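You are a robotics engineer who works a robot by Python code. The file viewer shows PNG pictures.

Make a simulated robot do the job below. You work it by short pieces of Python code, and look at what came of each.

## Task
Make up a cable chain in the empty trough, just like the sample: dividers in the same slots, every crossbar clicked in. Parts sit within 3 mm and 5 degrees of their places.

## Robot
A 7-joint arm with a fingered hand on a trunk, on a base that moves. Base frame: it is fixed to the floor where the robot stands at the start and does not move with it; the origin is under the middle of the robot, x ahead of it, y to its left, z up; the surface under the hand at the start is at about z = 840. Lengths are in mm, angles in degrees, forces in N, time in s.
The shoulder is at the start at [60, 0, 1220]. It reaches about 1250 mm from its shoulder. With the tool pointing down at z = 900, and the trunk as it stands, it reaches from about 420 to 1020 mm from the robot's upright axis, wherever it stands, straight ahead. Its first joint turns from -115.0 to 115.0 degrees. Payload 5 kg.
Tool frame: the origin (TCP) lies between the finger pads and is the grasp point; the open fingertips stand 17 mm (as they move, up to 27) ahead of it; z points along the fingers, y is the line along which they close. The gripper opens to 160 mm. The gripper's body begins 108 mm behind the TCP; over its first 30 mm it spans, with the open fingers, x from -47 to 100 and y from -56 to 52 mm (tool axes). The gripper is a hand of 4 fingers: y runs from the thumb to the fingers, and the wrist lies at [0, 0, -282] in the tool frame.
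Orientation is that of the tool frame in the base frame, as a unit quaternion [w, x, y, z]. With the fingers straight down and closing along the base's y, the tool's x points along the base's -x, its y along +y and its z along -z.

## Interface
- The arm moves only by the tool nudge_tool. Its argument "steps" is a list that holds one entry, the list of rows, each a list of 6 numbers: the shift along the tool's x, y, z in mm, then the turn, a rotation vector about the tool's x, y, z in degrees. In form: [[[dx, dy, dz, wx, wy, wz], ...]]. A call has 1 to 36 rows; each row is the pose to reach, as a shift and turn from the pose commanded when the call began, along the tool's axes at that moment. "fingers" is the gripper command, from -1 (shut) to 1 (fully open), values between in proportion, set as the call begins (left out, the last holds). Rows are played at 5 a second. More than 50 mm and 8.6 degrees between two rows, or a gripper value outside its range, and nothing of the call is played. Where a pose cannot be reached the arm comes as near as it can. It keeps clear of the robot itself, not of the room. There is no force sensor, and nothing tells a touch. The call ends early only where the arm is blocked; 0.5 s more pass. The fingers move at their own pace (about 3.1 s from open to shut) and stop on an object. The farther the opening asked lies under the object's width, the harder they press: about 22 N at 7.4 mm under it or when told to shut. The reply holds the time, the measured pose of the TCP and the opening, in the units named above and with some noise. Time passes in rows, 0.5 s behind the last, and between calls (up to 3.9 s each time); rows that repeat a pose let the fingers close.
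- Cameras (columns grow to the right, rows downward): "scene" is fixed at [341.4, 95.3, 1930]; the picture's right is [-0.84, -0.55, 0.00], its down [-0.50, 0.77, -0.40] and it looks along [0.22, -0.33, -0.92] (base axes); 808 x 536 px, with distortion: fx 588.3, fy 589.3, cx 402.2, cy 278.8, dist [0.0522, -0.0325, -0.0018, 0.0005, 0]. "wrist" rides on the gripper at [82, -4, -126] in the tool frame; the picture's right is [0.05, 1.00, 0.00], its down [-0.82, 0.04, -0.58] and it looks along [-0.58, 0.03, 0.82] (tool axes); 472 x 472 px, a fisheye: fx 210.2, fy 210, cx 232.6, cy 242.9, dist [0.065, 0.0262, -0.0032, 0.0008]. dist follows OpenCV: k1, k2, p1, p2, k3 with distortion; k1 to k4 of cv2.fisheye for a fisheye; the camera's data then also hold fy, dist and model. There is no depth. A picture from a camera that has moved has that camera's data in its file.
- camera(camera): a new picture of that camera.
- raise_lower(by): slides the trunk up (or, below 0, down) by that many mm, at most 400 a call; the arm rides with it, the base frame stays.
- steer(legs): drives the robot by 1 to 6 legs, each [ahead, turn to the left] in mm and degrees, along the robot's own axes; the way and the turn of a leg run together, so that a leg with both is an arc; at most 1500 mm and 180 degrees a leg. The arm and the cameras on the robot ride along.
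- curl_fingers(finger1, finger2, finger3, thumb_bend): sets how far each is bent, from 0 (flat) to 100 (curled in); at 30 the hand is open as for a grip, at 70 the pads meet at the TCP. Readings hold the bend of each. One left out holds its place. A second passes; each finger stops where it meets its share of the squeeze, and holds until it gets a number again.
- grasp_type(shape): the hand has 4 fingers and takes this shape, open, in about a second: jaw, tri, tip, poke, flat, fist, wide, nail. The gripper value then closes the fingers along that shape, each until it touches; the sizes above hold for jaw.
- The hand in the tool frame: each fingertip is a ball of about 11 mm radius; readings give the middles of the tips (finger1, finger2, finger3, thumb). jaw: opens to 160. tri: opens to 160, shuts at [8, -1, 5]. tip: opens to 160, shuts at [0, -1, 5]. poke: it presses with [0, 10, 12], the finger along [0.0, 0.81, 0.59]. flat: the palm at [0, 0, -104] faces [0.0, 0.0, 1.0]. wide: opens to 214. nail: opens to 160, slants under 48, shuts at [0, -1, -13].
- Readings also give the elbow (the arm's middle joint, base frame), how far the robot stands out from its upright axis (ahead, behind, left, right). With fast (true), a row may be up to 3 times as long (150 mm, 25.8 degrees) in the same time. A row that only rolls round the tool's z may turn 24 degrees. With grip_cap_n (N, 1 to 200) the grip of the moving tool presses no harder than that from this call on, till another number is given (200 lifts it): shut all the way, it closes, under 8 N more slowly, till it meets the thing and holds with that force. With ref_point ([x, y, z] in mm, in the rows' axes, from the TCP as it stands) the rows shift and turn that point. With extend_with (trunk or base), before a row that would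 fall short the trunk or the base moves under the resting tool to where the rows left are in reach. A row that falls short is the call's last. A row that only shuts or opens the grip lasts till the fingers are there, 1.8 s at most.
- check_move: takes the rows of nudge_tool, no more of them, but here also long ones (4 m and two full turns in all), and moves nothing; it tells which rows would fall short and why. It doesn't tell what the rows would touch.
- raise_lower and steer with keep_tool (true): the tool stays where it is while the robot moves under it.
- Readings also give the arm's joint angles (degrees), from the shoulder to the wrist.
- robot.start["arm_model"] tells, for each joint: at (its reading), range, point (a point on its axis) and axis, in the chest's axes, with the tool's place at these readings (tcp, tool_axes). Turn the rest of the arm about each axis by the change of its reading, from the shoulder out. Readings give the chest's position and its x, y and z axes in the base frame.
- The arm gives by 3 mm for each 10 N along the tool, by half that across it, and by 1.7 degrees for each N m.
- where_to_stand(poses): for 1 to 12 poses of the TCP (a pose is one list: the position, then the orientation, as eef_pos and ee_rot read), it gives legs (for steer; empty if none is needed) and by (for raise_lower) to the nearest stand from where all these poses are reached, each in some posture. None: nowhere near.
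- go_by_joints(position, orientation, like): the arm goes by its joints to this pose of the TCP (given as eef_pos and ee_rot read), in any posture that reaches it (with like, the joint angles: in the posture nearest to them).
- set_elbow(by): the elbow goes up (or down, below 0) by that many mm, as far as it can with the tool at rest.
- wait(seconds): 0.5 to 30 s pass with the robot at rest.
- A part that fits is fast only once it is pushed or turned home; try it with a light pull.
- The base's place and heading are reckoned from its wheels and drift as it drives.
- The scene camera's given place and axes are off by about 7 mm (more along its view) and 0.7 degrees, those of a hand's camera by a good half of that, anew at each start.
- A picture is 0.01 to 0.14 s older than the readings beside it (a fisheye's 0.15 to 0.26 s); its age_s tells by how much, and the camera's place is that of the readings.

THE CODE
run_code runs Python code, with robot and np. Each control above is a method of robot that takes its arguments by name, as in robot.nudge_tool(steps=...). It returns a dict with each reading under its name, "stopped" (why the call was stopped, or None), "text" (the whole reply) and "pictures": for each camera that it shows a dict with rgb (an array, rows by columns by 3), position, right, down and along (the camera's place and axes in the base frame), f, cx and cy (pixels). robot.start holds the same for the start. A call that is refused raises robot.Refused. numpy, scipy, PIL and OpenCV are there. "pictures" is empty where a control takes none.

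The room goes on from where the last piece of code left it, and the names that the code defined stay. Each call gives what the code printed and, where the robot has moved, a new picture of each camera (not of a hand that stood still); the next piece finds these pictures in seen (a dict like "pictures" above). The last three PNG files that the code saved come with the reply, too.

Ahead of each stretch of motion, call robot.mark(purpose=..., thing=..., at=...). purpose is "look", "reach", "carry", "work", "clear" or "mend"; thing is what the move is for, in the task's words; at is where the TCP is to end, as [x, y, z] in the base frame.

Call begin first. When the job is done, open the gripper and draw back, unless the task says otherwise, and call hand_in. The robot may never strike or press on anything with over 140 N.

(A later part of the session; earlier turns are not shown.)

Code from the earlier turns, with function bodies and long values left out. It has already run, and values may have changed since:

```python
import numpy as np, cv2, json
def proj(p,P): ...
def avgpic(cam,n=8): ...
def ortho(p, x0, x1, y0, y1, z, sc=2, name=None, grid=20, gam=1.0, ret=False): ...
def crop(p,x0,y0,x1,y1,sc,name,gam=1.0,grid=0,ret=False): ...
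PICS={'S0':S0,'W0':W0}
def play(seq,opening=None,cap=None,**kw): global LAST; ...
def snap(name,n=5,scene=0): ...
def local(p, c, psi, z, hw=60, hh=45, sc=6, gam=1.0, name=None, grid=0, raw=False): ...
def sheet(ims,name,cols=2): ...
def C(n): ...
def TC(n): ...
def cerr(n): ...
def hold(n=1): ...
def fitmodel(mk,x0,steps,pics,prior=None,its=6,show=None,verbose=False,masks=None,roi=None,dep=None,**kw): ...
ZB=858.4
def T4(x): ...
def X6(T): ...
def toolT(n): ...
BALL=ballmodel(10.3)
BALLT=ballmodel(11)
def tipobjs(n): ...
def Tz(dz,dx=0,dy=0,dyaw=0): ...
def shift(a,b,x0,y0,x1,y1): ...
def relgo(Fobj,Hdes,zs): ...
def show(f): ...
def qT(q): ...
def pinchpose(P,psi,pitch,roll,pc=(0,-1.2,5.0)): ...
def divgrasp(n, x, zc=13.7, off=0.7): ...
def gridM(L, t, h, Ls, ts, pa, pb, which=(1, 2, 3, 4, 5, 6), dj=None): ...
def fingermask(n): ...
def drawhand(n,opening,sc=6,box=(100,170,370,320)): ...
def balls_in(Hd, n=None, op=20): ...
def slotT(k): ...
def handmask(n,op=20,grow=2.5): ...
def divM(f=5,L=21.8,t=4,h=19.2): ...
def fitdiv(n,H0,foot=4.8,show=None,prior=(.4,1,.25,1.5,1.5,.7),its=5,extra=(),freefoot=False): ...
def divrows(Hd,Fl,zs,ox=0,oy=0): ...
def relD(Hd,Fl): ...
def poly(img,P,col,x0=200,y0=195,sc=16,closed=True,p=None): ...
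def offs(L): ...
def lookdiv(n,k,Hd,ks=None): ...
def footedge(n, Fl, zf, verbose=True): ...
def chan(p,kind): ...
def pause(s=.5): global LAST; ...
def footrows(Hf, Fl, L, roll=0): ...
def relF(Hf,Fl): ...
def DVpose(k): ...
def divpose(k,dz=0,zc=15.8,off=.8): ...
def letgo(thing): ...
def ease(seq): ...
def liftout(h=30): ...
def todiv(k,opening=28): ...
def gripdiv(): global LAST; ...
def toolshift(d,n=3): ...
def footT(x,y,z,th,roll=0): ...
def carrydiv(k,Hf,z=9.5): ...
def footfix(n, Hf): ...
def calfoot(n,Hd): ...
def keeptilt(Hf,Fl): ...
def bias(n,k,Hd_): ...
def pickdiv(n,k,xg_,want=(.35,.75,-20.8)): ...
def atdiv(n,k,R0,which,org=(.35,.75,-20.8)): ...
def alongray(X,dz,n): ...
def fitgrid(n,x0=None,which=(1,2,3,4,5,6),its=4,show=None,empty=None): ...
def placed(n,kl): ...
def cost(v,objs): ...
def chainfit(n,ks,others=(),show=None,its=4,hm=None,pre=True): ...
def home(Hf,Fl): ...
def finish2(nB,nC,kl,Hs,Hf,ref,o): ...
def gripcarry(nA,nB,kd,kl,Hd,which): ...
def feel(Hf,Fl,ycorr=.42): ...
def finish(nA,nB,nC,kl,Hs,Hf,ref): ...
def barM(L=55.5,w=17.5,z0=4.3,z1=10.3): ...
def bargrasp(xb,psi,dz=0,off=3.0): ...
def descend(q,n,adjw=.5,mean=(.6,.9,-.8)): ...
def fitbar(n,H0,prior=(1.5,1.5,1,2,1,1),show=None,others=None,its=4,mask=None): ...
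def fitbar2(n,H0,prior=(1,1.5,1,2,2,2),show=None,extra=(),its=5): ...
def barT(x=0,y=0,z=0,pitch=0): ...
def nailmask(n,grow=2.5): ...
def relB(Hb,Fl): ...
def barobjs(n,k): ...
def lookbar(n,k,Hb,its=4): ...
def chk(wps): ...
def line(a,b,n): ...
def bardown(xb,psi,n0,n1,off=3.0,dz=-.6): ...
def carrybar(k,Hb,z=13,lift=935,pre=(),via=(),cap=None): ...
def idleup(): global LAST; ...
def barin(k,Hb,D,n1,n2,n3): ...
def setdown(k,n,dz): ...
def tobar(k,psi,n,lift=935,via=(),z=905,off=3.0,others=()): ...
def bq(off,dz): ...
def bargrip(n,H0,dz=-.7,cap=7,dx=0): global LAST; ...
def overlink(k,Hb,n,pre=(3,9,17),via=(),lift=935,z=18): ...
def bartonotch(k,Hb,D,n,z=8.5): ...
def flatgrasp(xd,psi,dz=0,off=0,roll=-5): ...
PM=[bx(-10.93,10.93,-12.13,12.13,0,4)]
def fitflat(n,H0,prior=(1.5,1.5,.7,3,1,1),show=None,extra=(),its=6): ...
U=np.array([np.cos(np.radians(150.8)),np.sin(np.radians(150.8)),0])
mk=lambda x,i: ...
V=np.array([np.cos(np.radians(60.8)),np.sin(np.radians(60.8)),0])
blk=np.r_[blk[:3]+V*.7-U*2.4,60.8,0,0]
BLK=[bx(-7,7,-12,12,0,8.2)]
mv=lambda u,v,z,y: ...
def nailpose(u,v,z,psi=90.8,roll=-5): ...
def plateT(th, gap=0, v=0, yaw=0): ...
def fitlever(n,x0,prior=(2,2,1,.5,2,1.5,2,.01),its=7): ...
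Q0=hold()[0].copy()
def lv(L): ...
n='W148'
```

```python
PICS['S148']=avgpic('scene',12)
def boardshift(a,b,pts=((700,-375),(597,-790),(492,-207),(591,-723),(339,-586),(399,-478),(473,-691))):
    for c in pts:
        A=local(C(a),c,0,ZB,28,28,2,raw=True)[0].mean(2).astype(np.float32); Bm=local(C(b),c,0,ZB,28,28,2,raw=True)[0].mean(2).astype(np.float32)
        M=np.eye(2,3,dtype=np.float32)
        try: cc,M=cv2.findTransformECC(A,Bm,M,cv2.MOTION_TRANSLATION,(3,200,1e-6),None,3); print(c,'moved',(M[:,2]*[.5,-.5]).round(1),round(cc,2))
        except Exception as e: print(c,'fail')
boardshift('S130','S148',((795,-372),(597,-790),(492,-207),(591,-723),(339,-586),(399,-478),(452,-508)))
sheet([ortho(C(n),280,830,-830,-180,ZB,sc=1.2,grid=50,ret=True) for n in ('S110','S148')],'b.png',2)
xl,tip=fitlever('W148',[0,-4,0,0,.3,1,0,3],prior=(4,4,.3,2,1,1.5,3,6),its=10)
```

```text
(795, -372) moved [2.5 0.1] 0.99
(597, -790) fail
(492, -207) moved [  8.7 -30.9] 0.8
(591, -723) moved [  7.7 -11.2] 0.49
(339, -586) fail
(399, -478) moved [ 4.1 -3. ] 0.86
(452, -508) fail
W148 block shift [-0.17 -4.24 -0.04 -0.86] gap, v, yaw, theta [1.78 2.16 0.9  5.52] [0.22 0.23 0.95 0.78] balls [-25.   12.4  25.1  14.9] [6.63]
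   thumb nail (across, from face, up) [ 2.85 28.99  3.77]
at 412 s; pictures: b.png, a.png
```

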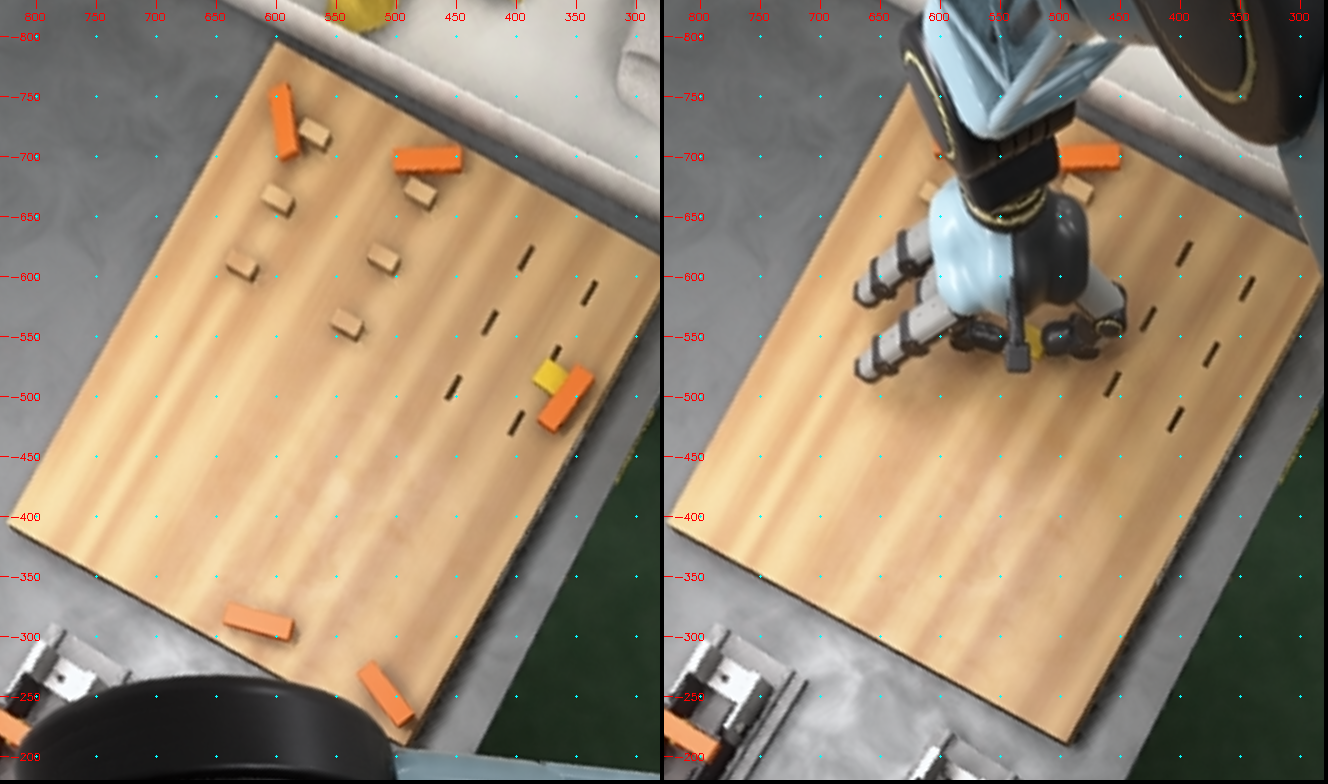

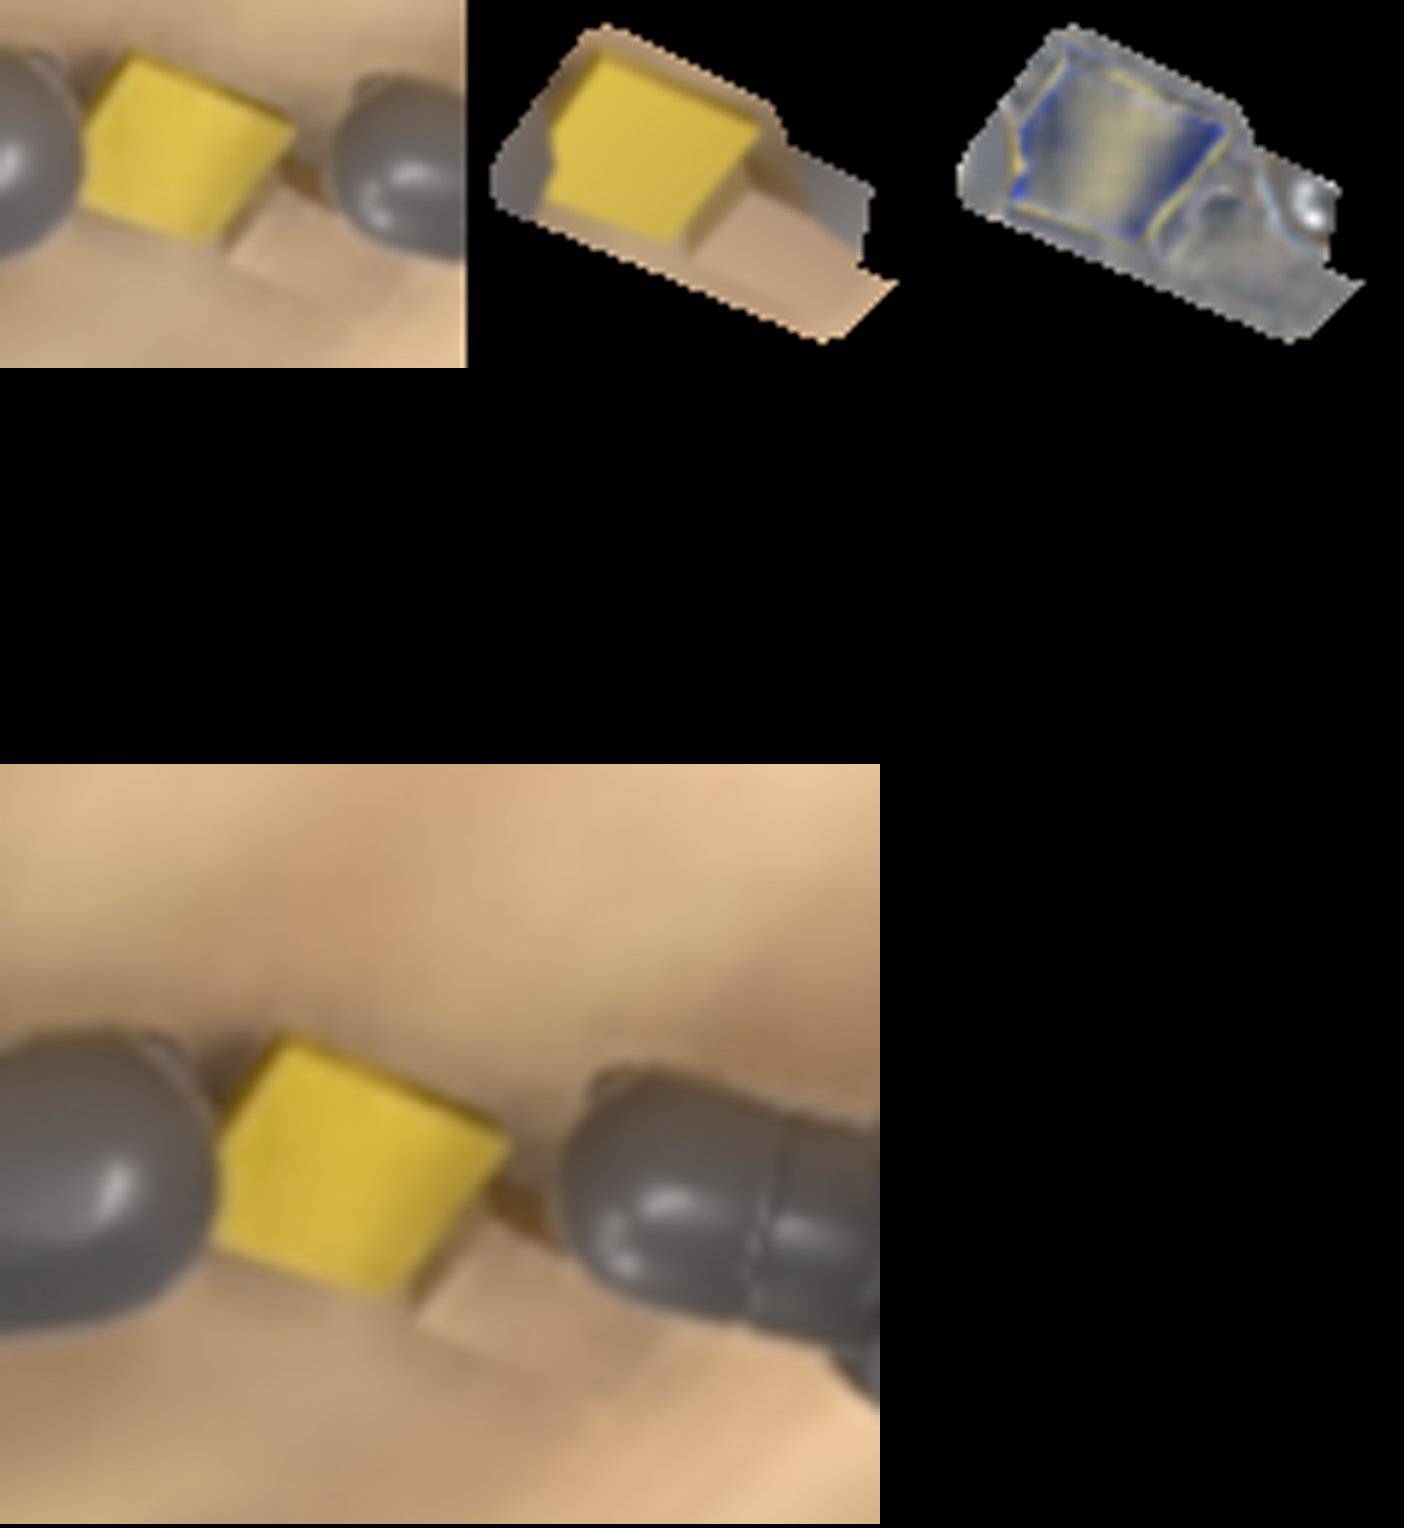

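```python
def carc(th,s=1.5):
    a=np.radians(th); return np.array([4*np.sin(a)+24.26*np.cos(a)-s*np.sin(a),24.26*np.sin(a)+s*np.cos(a)])
def arcrows(ths,d=1.9):
    out=[]
    for th in ths:
        a=np.radians(th); w=carc(th)-d*np.array([np.cos(a),np.sin(a)])-(carc(5.5)-[1.5,0])
        out.append((-9+w[0],-.5,2.5+w[1]))
    return out
L=arcrows([8,13,19,25,31,37,42,45,45,45]); print(np.round(L,1))
play(lv(L)); n='W149'; snap(n,10); cerr(n)
xl,tip=fitlever(n,[0,-4.5,0,-.8,1.5,2,0,45],prior=(3,3,.3,1,1.5,1.5,3,15),its=10)
```

```text
[[ -9.4  -0.5   3.3]
 [ -9.5  -0.5   5.2]
 [ -9.9  -0.5   7.4]
 [-10.6  -0.5   9.5]
 [-11.4  -0.5  11.5]
 [-12.5  -0.5  13.3]
 [-13.6  -0.5  14.8]
 [-14.3  -0.5  15.6]
 [-14.3  -0.5  15.6]
 [-14.3  -0.5  15.6]]
t 414.4 pos [532.8, -541.2, 874.2] cmd [ 532.8 -542.   876. ] psi 90.8 err [ 0.   0.8 -1.8] roterr [ 0.06 -0.27 -0.1 ] open 28.1 stopped None
   tips [[30.2, 124.0, -14.9], [-0.4, 25.4, -12.7], [-29.4, 124.0, -14.7], [-0.4, -26.0, -14.2]] J [49.0, 49.4, -1.8, 96.3, 10.0, 31.3, -59.5] chestz 1219.8
W149 est-cmd [ 0.06  1.44 -1.84] cam [ 0.1  2.1 -1.9] read [ 0.   0.8 -1.8] rot(world) [-0.32  0.03  0.04]
W149 block shift [ 0.76 -3.15  0.05 -0.25] gap, v, yaw, theta [ 1.04  1.06 -0.48 41.66] [0.26 0.35 1.39 1.43] balls [-24.4  13.6  25.7  15. ] [6.99]
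   thumb nail (across, from face, up) [ 1.62 21.77 15.47]
at 414 s; pictures: scene, wrist, a.png
```

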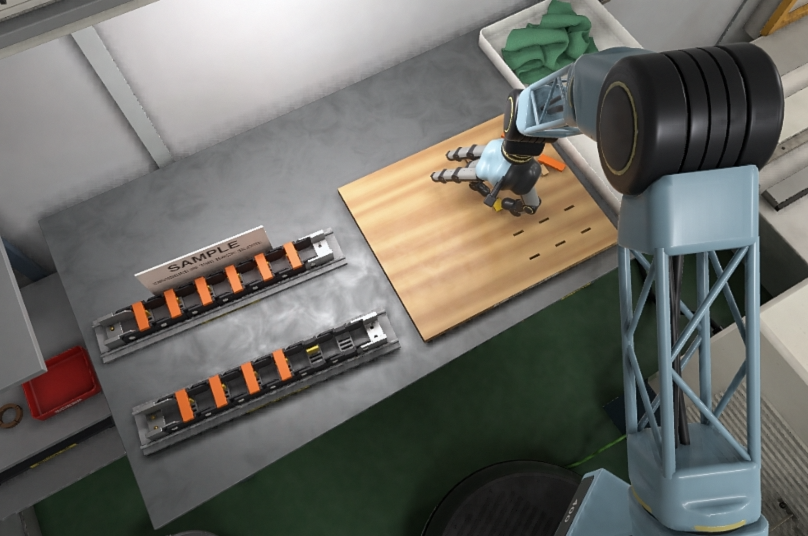

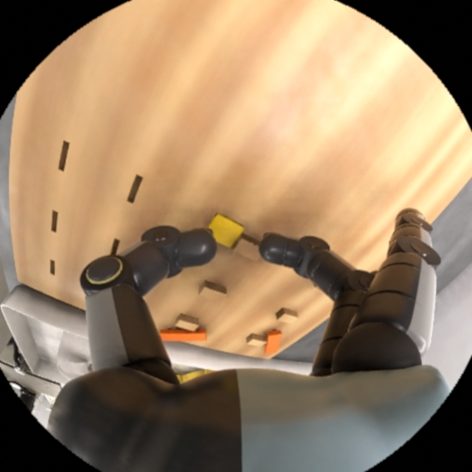

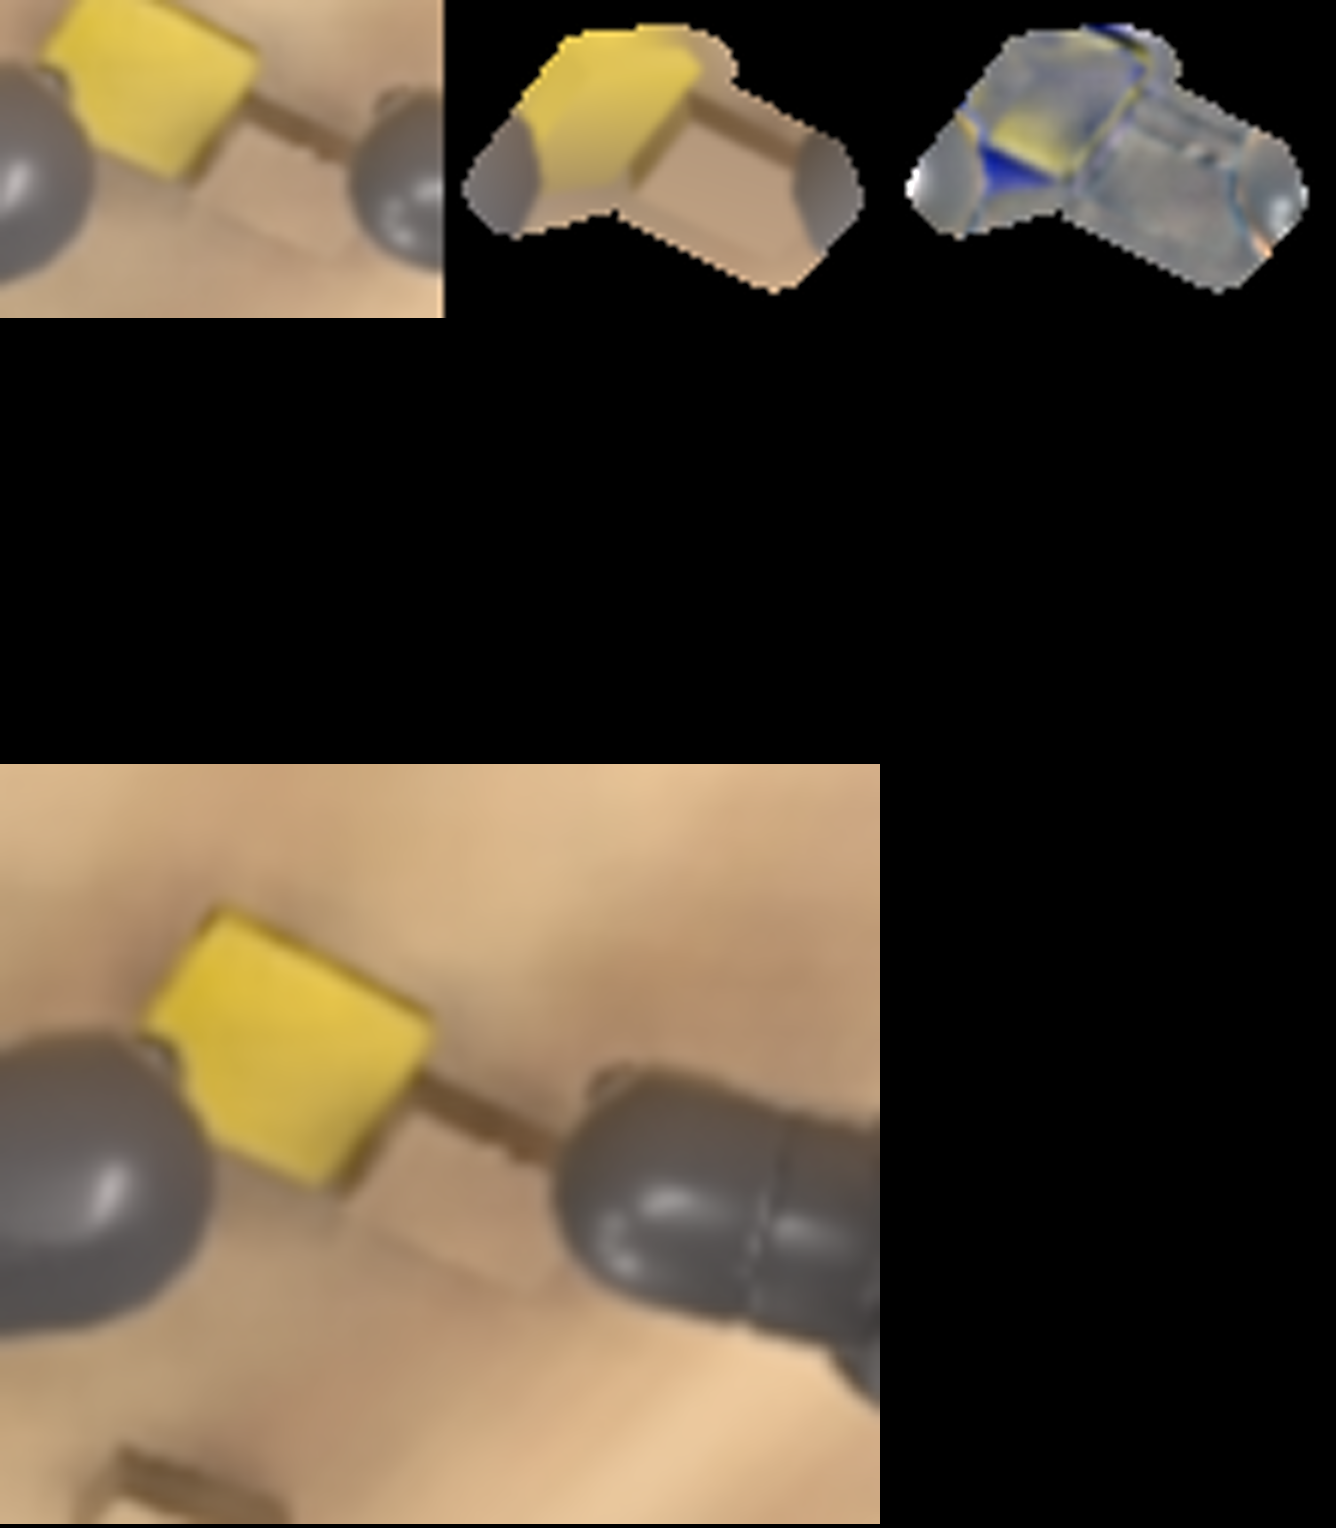

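```python
for n,x0 in (('W146',[0,0,0,0,3,0,0,0]),('W147',[0,0,0,0,3,0,0,0]),('W148',[0,-4,0,-.8,1,1,0,0]),('W149',[0,-4,0,-.8,1,1,0,0])):
    xl,tip=fitlever(n,x0,prior=(3,3,.3,1,1.5,1.5,3,8),its=8)
ims=[]
for n in ('W145','W146','W147','W148','W149'):
    ims.append(local(C(n),blk[:2]+U[:2]*20,60.8,ZB+4,22,28,9,gam=.8,grid=5))
sheet(ims,'b.png',3)
```

```text
W146 block shift [ 0.91  0.79 -0.35 -0.18] gap, v, yaw, theta [ 3.16 -0.43 -0.78  2.19] [0.28 0.3  0.99 1.37] balls [-24.2  12.2  25.2  15.4] [6.77]
   thumb nail (across, from face, up) [ 2.84 31.56  1.53]
W147 block shift [-0.67  0.52 -0.06 -0.2 ] gap, v, yaw, theta [ 4.69  1.33 -3.65  8.96] [0.27 0.24 0.93 1.21] balls [-24.6  12.8  27.8  13.2] [5.77]
   thumb nail (across, from face, up) [ 2.85 29.48  0.21]
W148 block shift [-0.04 -4.22  0.01 -0.45] gap, v, yaw, theta [1.89 2.23 0.63 6.26] [0.22 0.25 0.8  0.72] balls [-25.1  12.4  25.1  15.1] [6.67]
   thumb nail (across, from face, up) [ 3.   28.99  3.82]
W149 block shift [ 0.75 -3.17 -0.01 -0.53] gap, v, yaw, theta [ 1.77  2.61 -0.27 10.82] [0.24 0.32 1.01 1.89] balls [-24.4  13.9  26.6  11.8] [7.7]
   thumb nail (across, from face, up) [ 1.14 22.33 12.25]
at 414 s; pictures: a.png, b.png
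```

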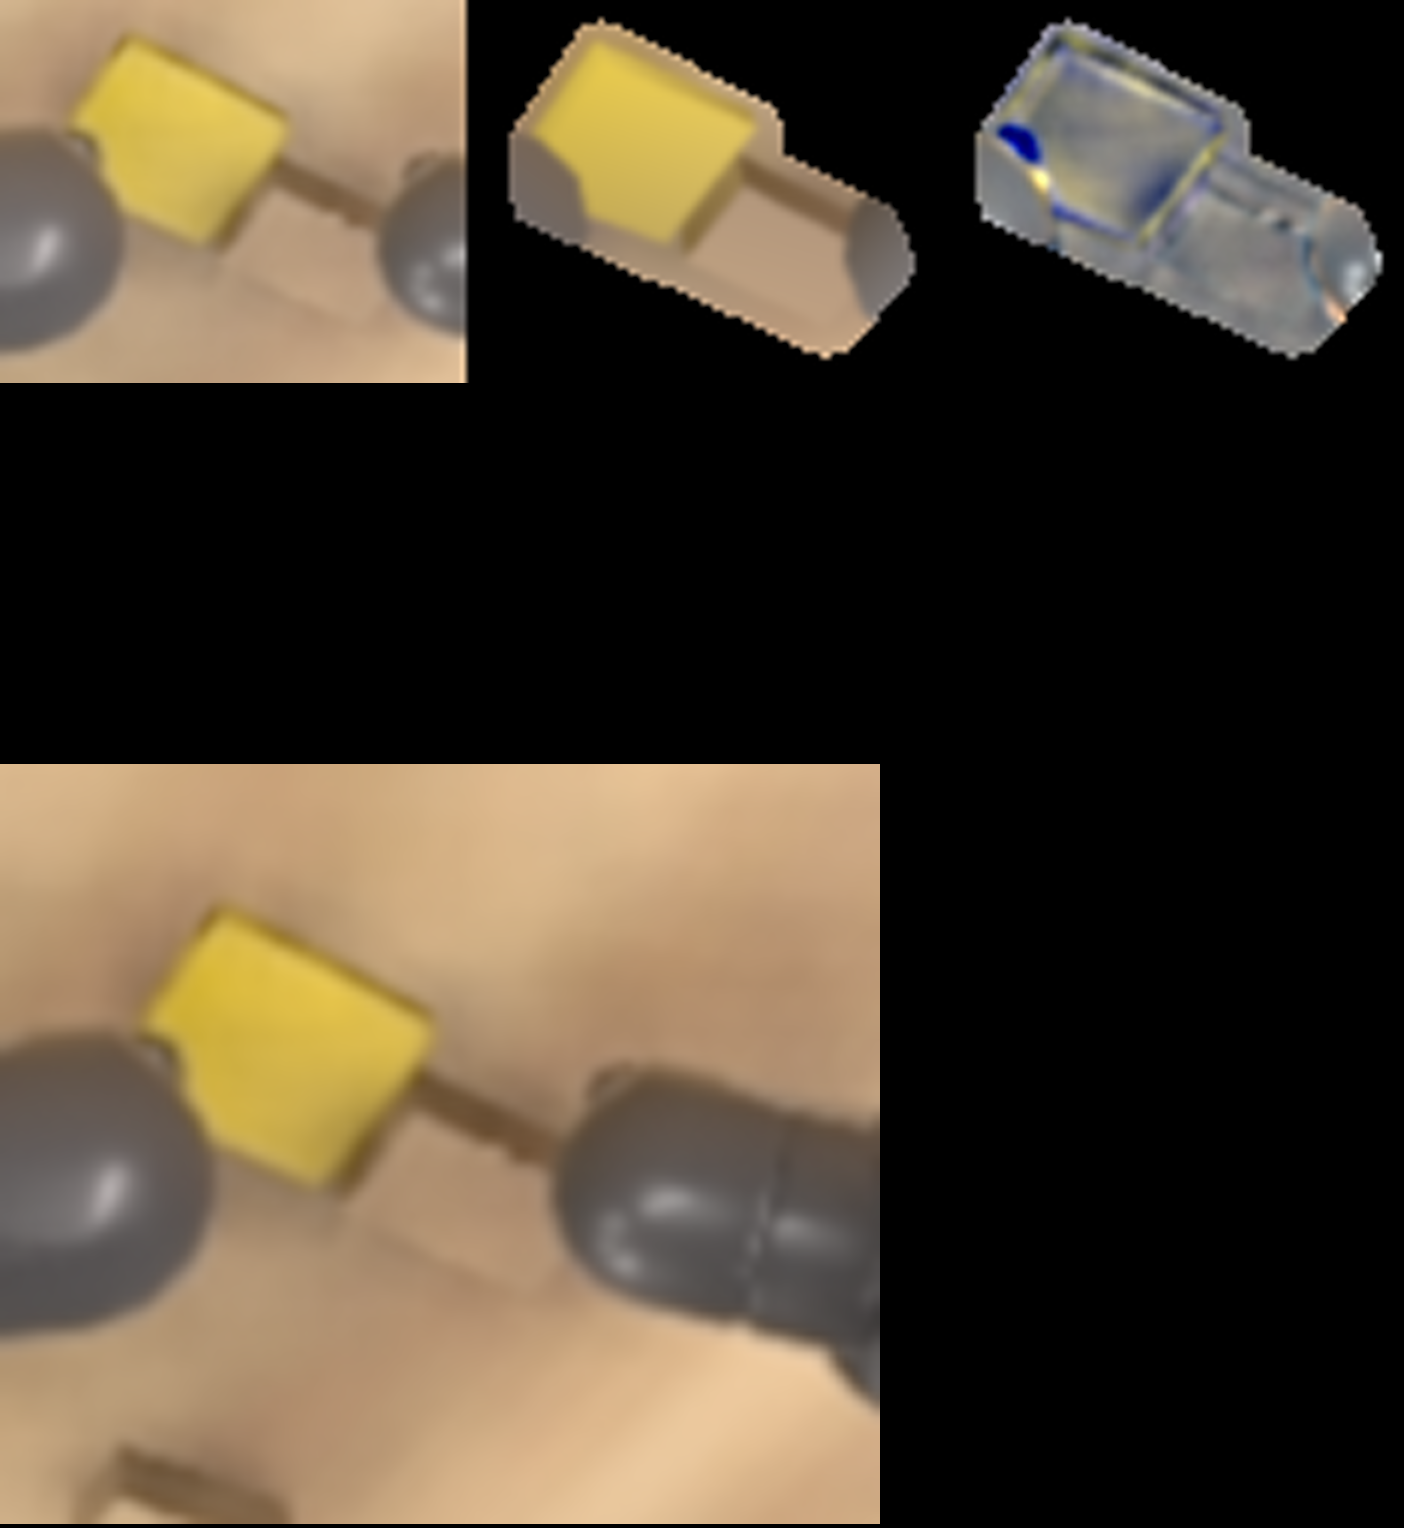

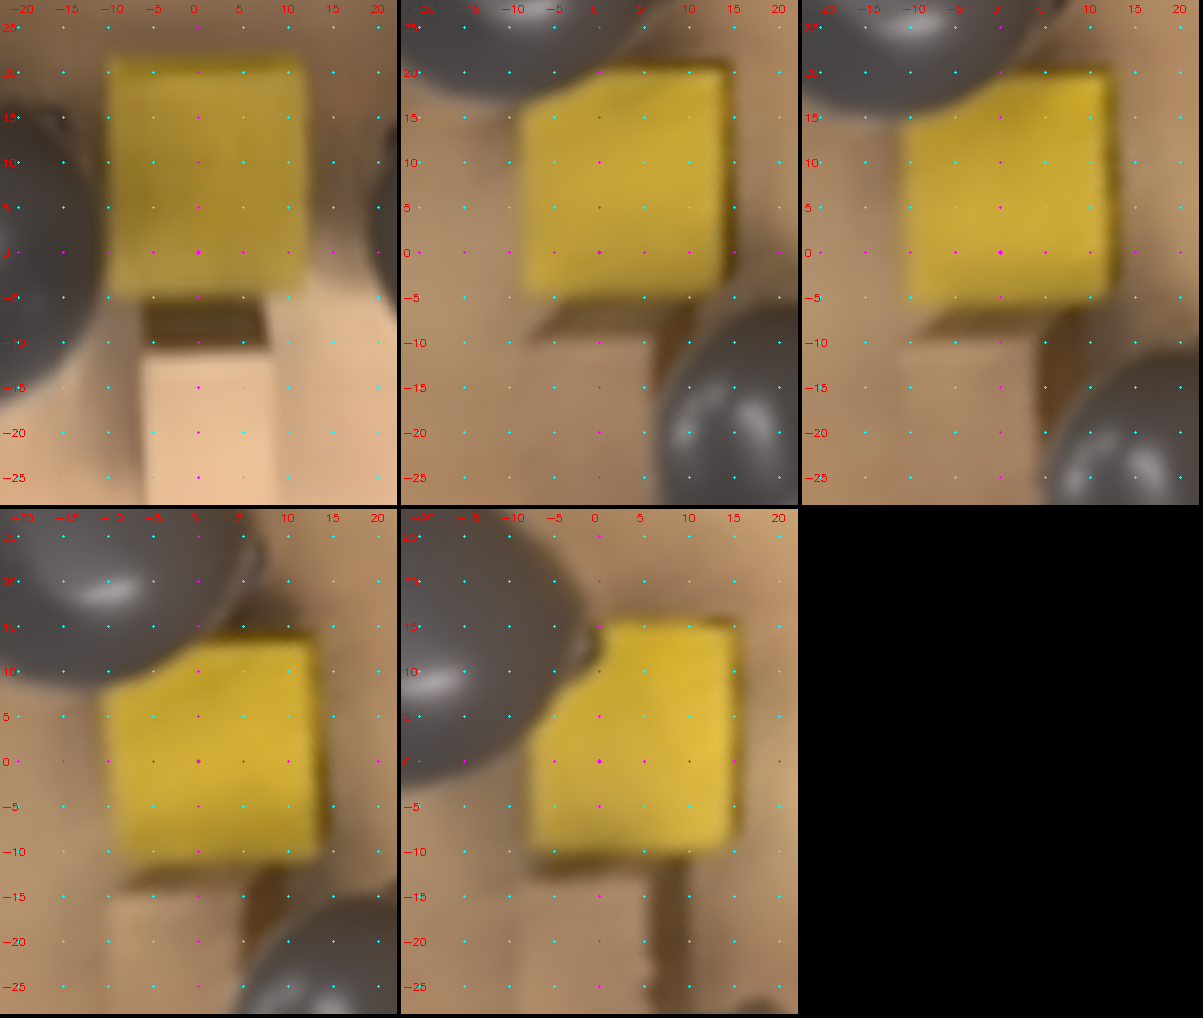

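```python
L=[(-12,-.2,15.5),(-7.5,.3,12.5),(-4.8,.6,7.5),(-4.2,.6,3.2),(-4.6,.6,1.2),(-6,.6,.8),(-7.5,.6,.8),(-8.9,.6,.8),(-10,.6,1.1)]
for th,adv,dz in ((4,1,0),(9,2,0),(15,2.9,0),(22,3.7,0),(29,4.3,.2),(36,4.8,.7),(43,5.2,1.2),(50,5.5,1.7),(55,5.6,2),(57,5.6,2.1),(57,5.6,2.1),(57,5.6,2.1)):
    w=carc(th,1.2)-carc(0,1.2); L.append((-10+w[0]-adv,.6,1.1+w[1]-dz))
print(np.round(L[8:],1).tolist())
play(lv(L)); n='W150'; snap(n,10); cerr(n)
crop(C(n),190,195,300,290,11,'b.png',gam=.7)
```

```text
[[-10.0, 0.6, 1.1], [-10.9, 0.6, 2.8], [-11.9, 0.6, 4.9], [-13.0, 0.6, 7.3], [-14.4, 0.6, 10.1], [-16.0, 0.6, 12.5], [-17.8, 0.6, 14.4], [-19.8, 0.6, 16.1], [-22.0, 0.6, 17.6], [-23.7, 0.6, 18.5], [-24.3, 0.6, 18.8], [-24.3, 0.6, 18.8], [-24.3, 0.6, 18.8]]
t 419.1 pos [540.6, -545.1, 882.2] cmd [ 542.  -545.9  879.3] psi 90.8 err [-1.4  0.8  2.9] roterr [-0.03 -0.36 -0.03] open 28.7 stopped None
   tips [[30.2, 124.0, -14.9], [-0.4, 25.4, -12.7], [-29.4, 124.0, -14.7], [0.1, -27.9, -13.8]] J [48.4, 49.5, -2.2, 94.9, 9.7, 32.6, -58.5] chestz 1219.8
W150 est-cmd [-0.85  1.39  2.6 ] cam [-0.3  2.   2.2] read [-1.4  0.8  2.9] rot(world) [-0.38  0.08 -0.07]
at 420 s; pictures: scene, wrist, b.png
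```

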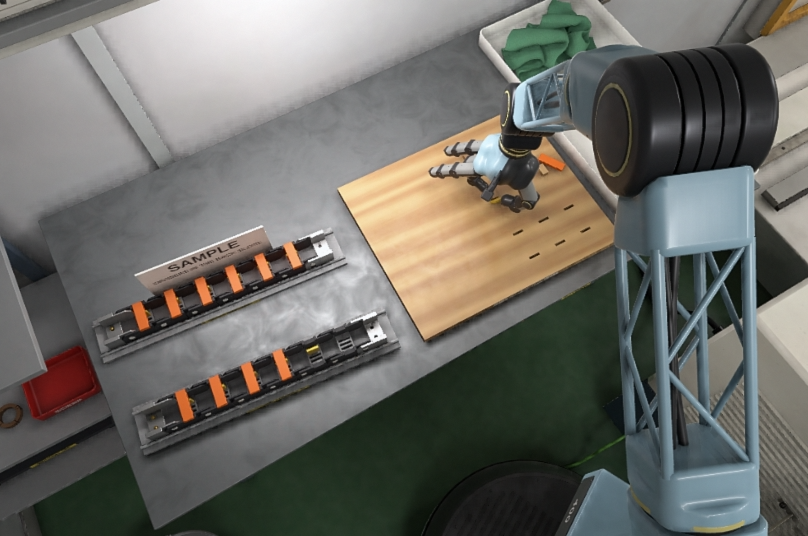

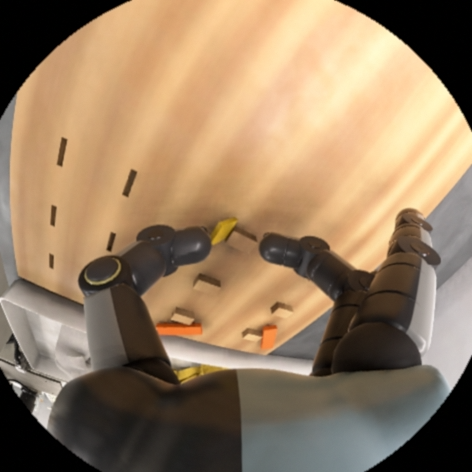

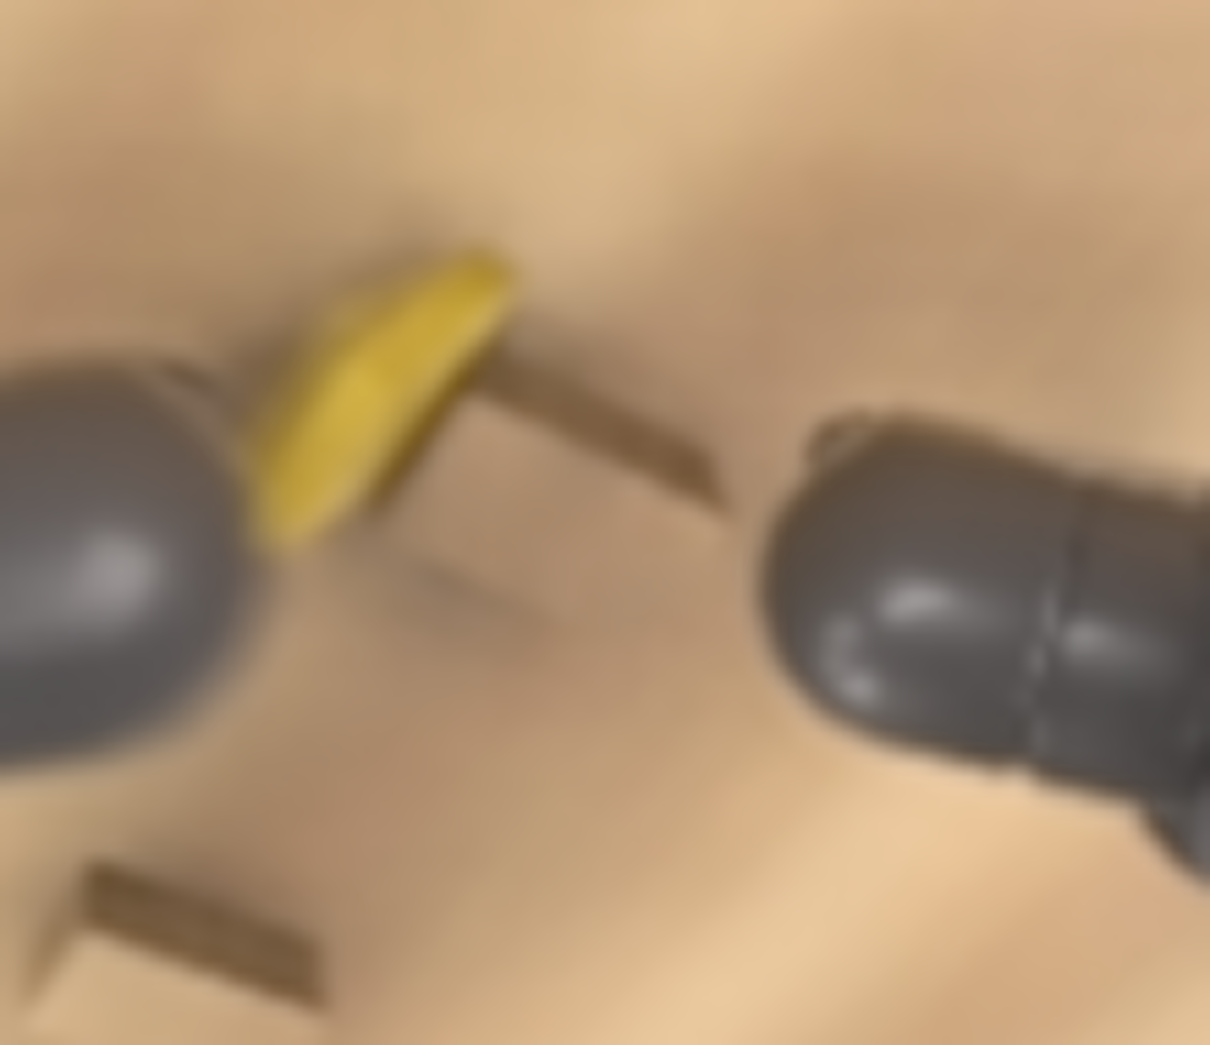

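```python
n='W150'; snap(n,10); cerr(n)
xl,tip=fitlever(n,[0,-5,0,-.8,1.2,2,0,60],prior=(3,4,.3,1,1.5,2,3,15),its=12)
crop(C(n),190,195,300,290,11,'b.png',gam=.7)
```

```text
W150 est-cmd [-0.29  0.73  2.06] cam [0.8 0.6 1.2] read [-1.4  0.8  2.9] rot(world) [-0.37  0.05 -0.04]
W150 block shift [-0.62 -6.16  0.02 -0.62] gap, v, yaw, theta [ 2.44  4.89 -3.83 61.88] [0.26 0.4  1.32 0.94] balls [-24.6  12.5  30.5  14.1] [6.57]
   thumb nail (across, from face, up) [ 0.83 18.77 21.34]
at 421 s; pictures: a.png, b.png
```

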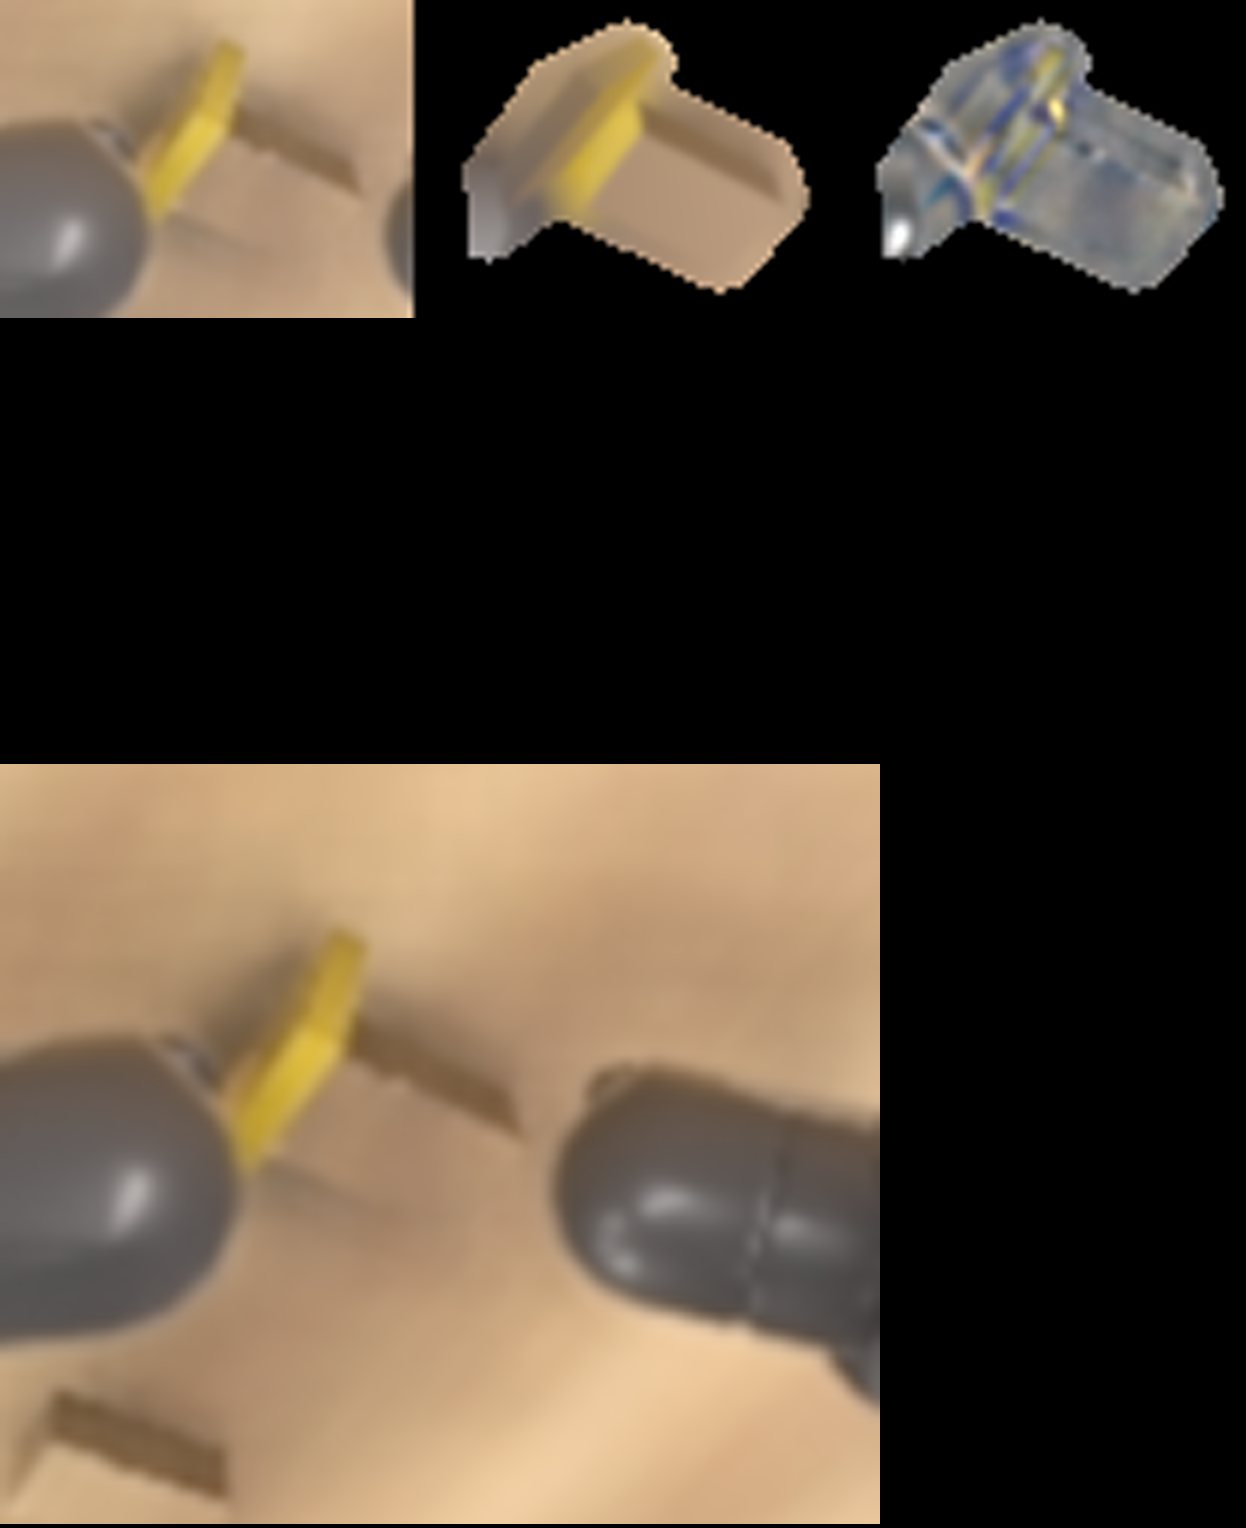

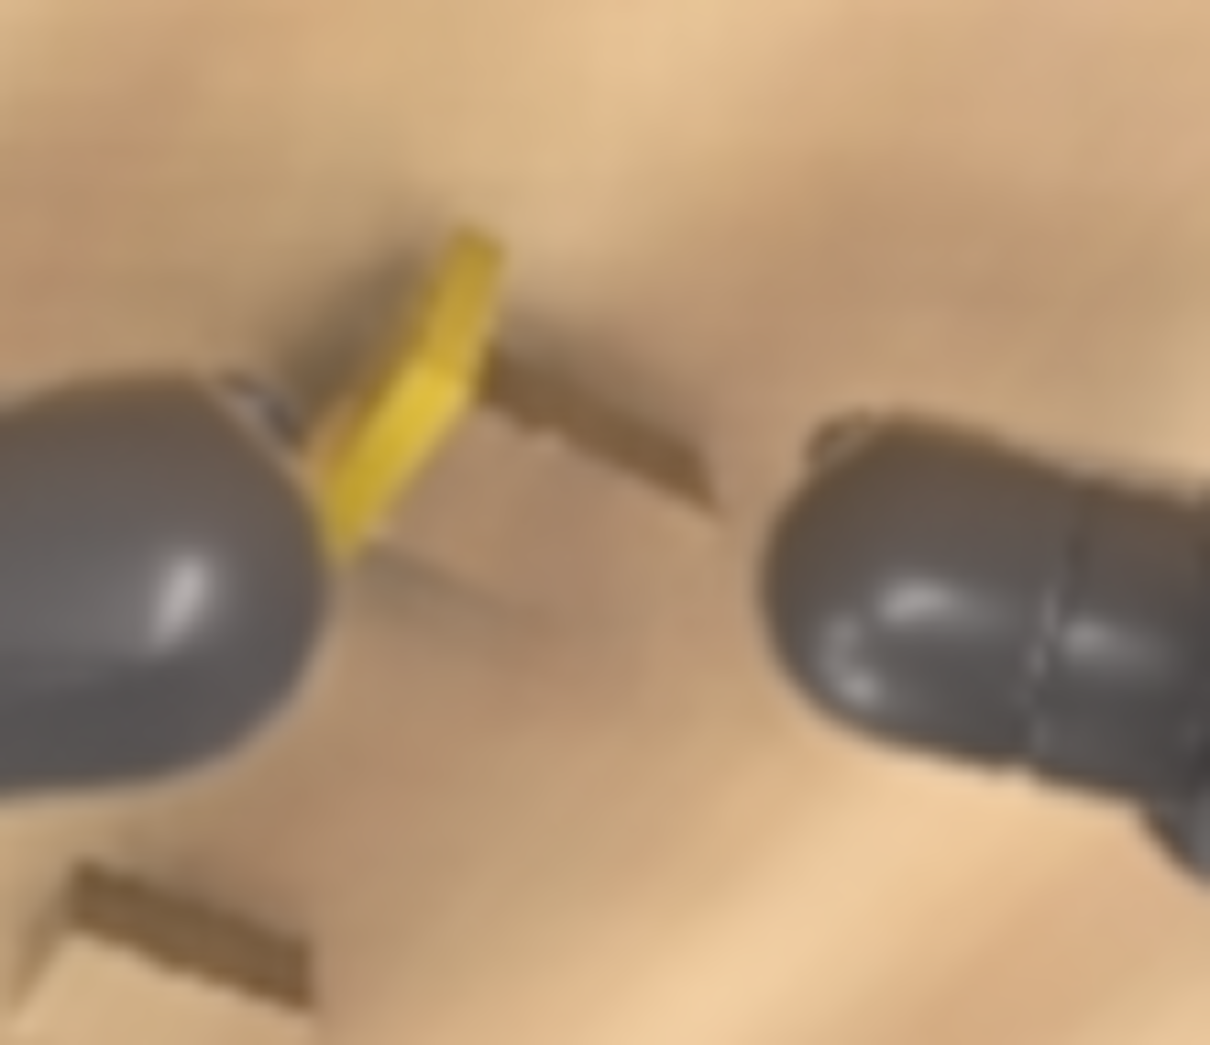

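```python
r=robot.camera(camera='wrist'); print({k:v for k,v in r.items() if k in('time','eef_pos','fingertips','opening')})
if 'eef_pos' in r: LAST=r
n='W151'; snap(n,10); cerr(n); print(shift(PICS['W150'],PICS[n],200,215,245,262))
PICS[n]['read']['fingertips']=[list(t) for t in PICS[n]['read']['fingertips']]; PICS[n]['read']['fingertips'][3]=[0,-23.6,-16.3]
xl,tip=fitlever(n,[0,-6,0,-.6,1.2,3.5,0,70],prior=(3,4,.3,1,1.5,2,3,15),its=12)
```

```text
{}
W151 est-cmd [-0.29  0.73  2.06] cam [0.8 0.6 1.2] read [-1.4  0.8  2.9] rot(world) [-0.37  0.05 -0.04]
[-0. -0.]
W151 block shift [-0.61 -4.97 -0.01  0.46] gap, v, yaw, theta [ 0.03  4.55  0.66 77.38] [0.57 0.39 1.11 0.74] balls [-24.4  13.3  23.8  17.3] [6.22]
   thumb nail (across, from face, up) [ 4.55 12.02 25.13]
at 421 s; pictures: a.png
```

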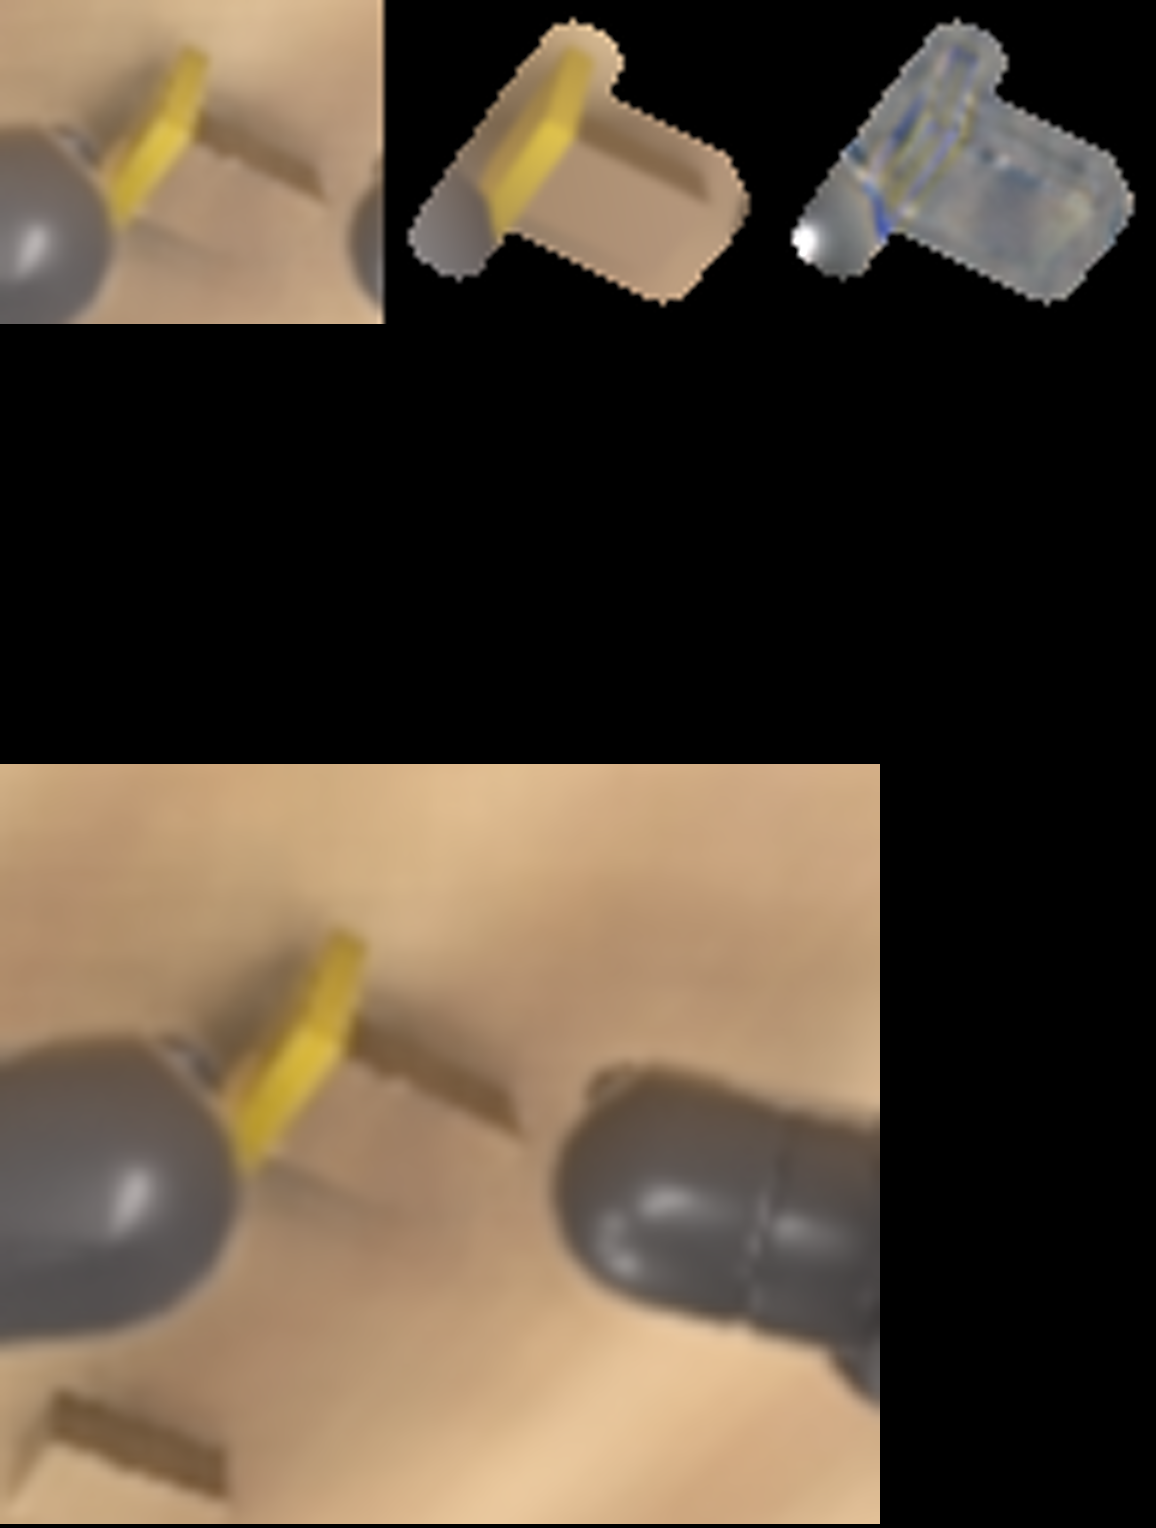

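```python
L=[(-24.3+u,.6+v,18.8+z) for u,v,z in ((-.8,0,.4),(-2,0,1.0),(-3.2,.1,1.7),(-4.2,.2,2.6),(-5,.4,3.6),(-5.6,.6,4.7),(-5.9,.7,5.8),(-5.9,.7,7.2),(-5.9,.7,9.5),(-5.9,.7,13),(-5.9,.7,16),(-5.9,.7,16),(-5.9,.7,16))]
play(lv(L)); n='W152'; snap(n,10); cerr(n)
xl,tip=fitlever(n,[-.6,-5,0,0,0,4.5,0,90],prior=(3,3,.3,1,1.5,2,4,6),its=10)
```

```text
t 423.4 pos [547.9, -546.5, 894.2] cmd [ 547.5 -548.2  895.3] psi 90.8 err [ 0.4  1.7 -1.1] roterr [-0.02 -0.19 -0.1 ] open 29.3 stopped None
   tips [[30.2, 124.0, -14.9], [-0.4, 25.4, -12.7], [-29.4, 124.0, -14.7], [0.9, -27.0, -13.4]] J [48.2, 48.7, -2.1, 94.2, 9.6, 34.1, -58.2] chestz 1219.7
W152 est-cmd [ 0.62  1.95 -0.91] cam [ 0.9  2.2 -0.8] read [ 0.4  1.7 -1.1] rot(world) [-0.22 -0.03  0.02]
W152 block shift [ 1.21 -5.35  0.05  0.74] gap, v, yaw, theta [-1.69  2.91 -0.16 82.98] [0.39 0.28 0.97 0.58] balls [-25.4  12.7  26.4  15.3] [7.58]
   thumb nail (across, from face, up) [ 3.77  8.36 35.89]
at 423 s; pictures: scene, wrist, a.png
```

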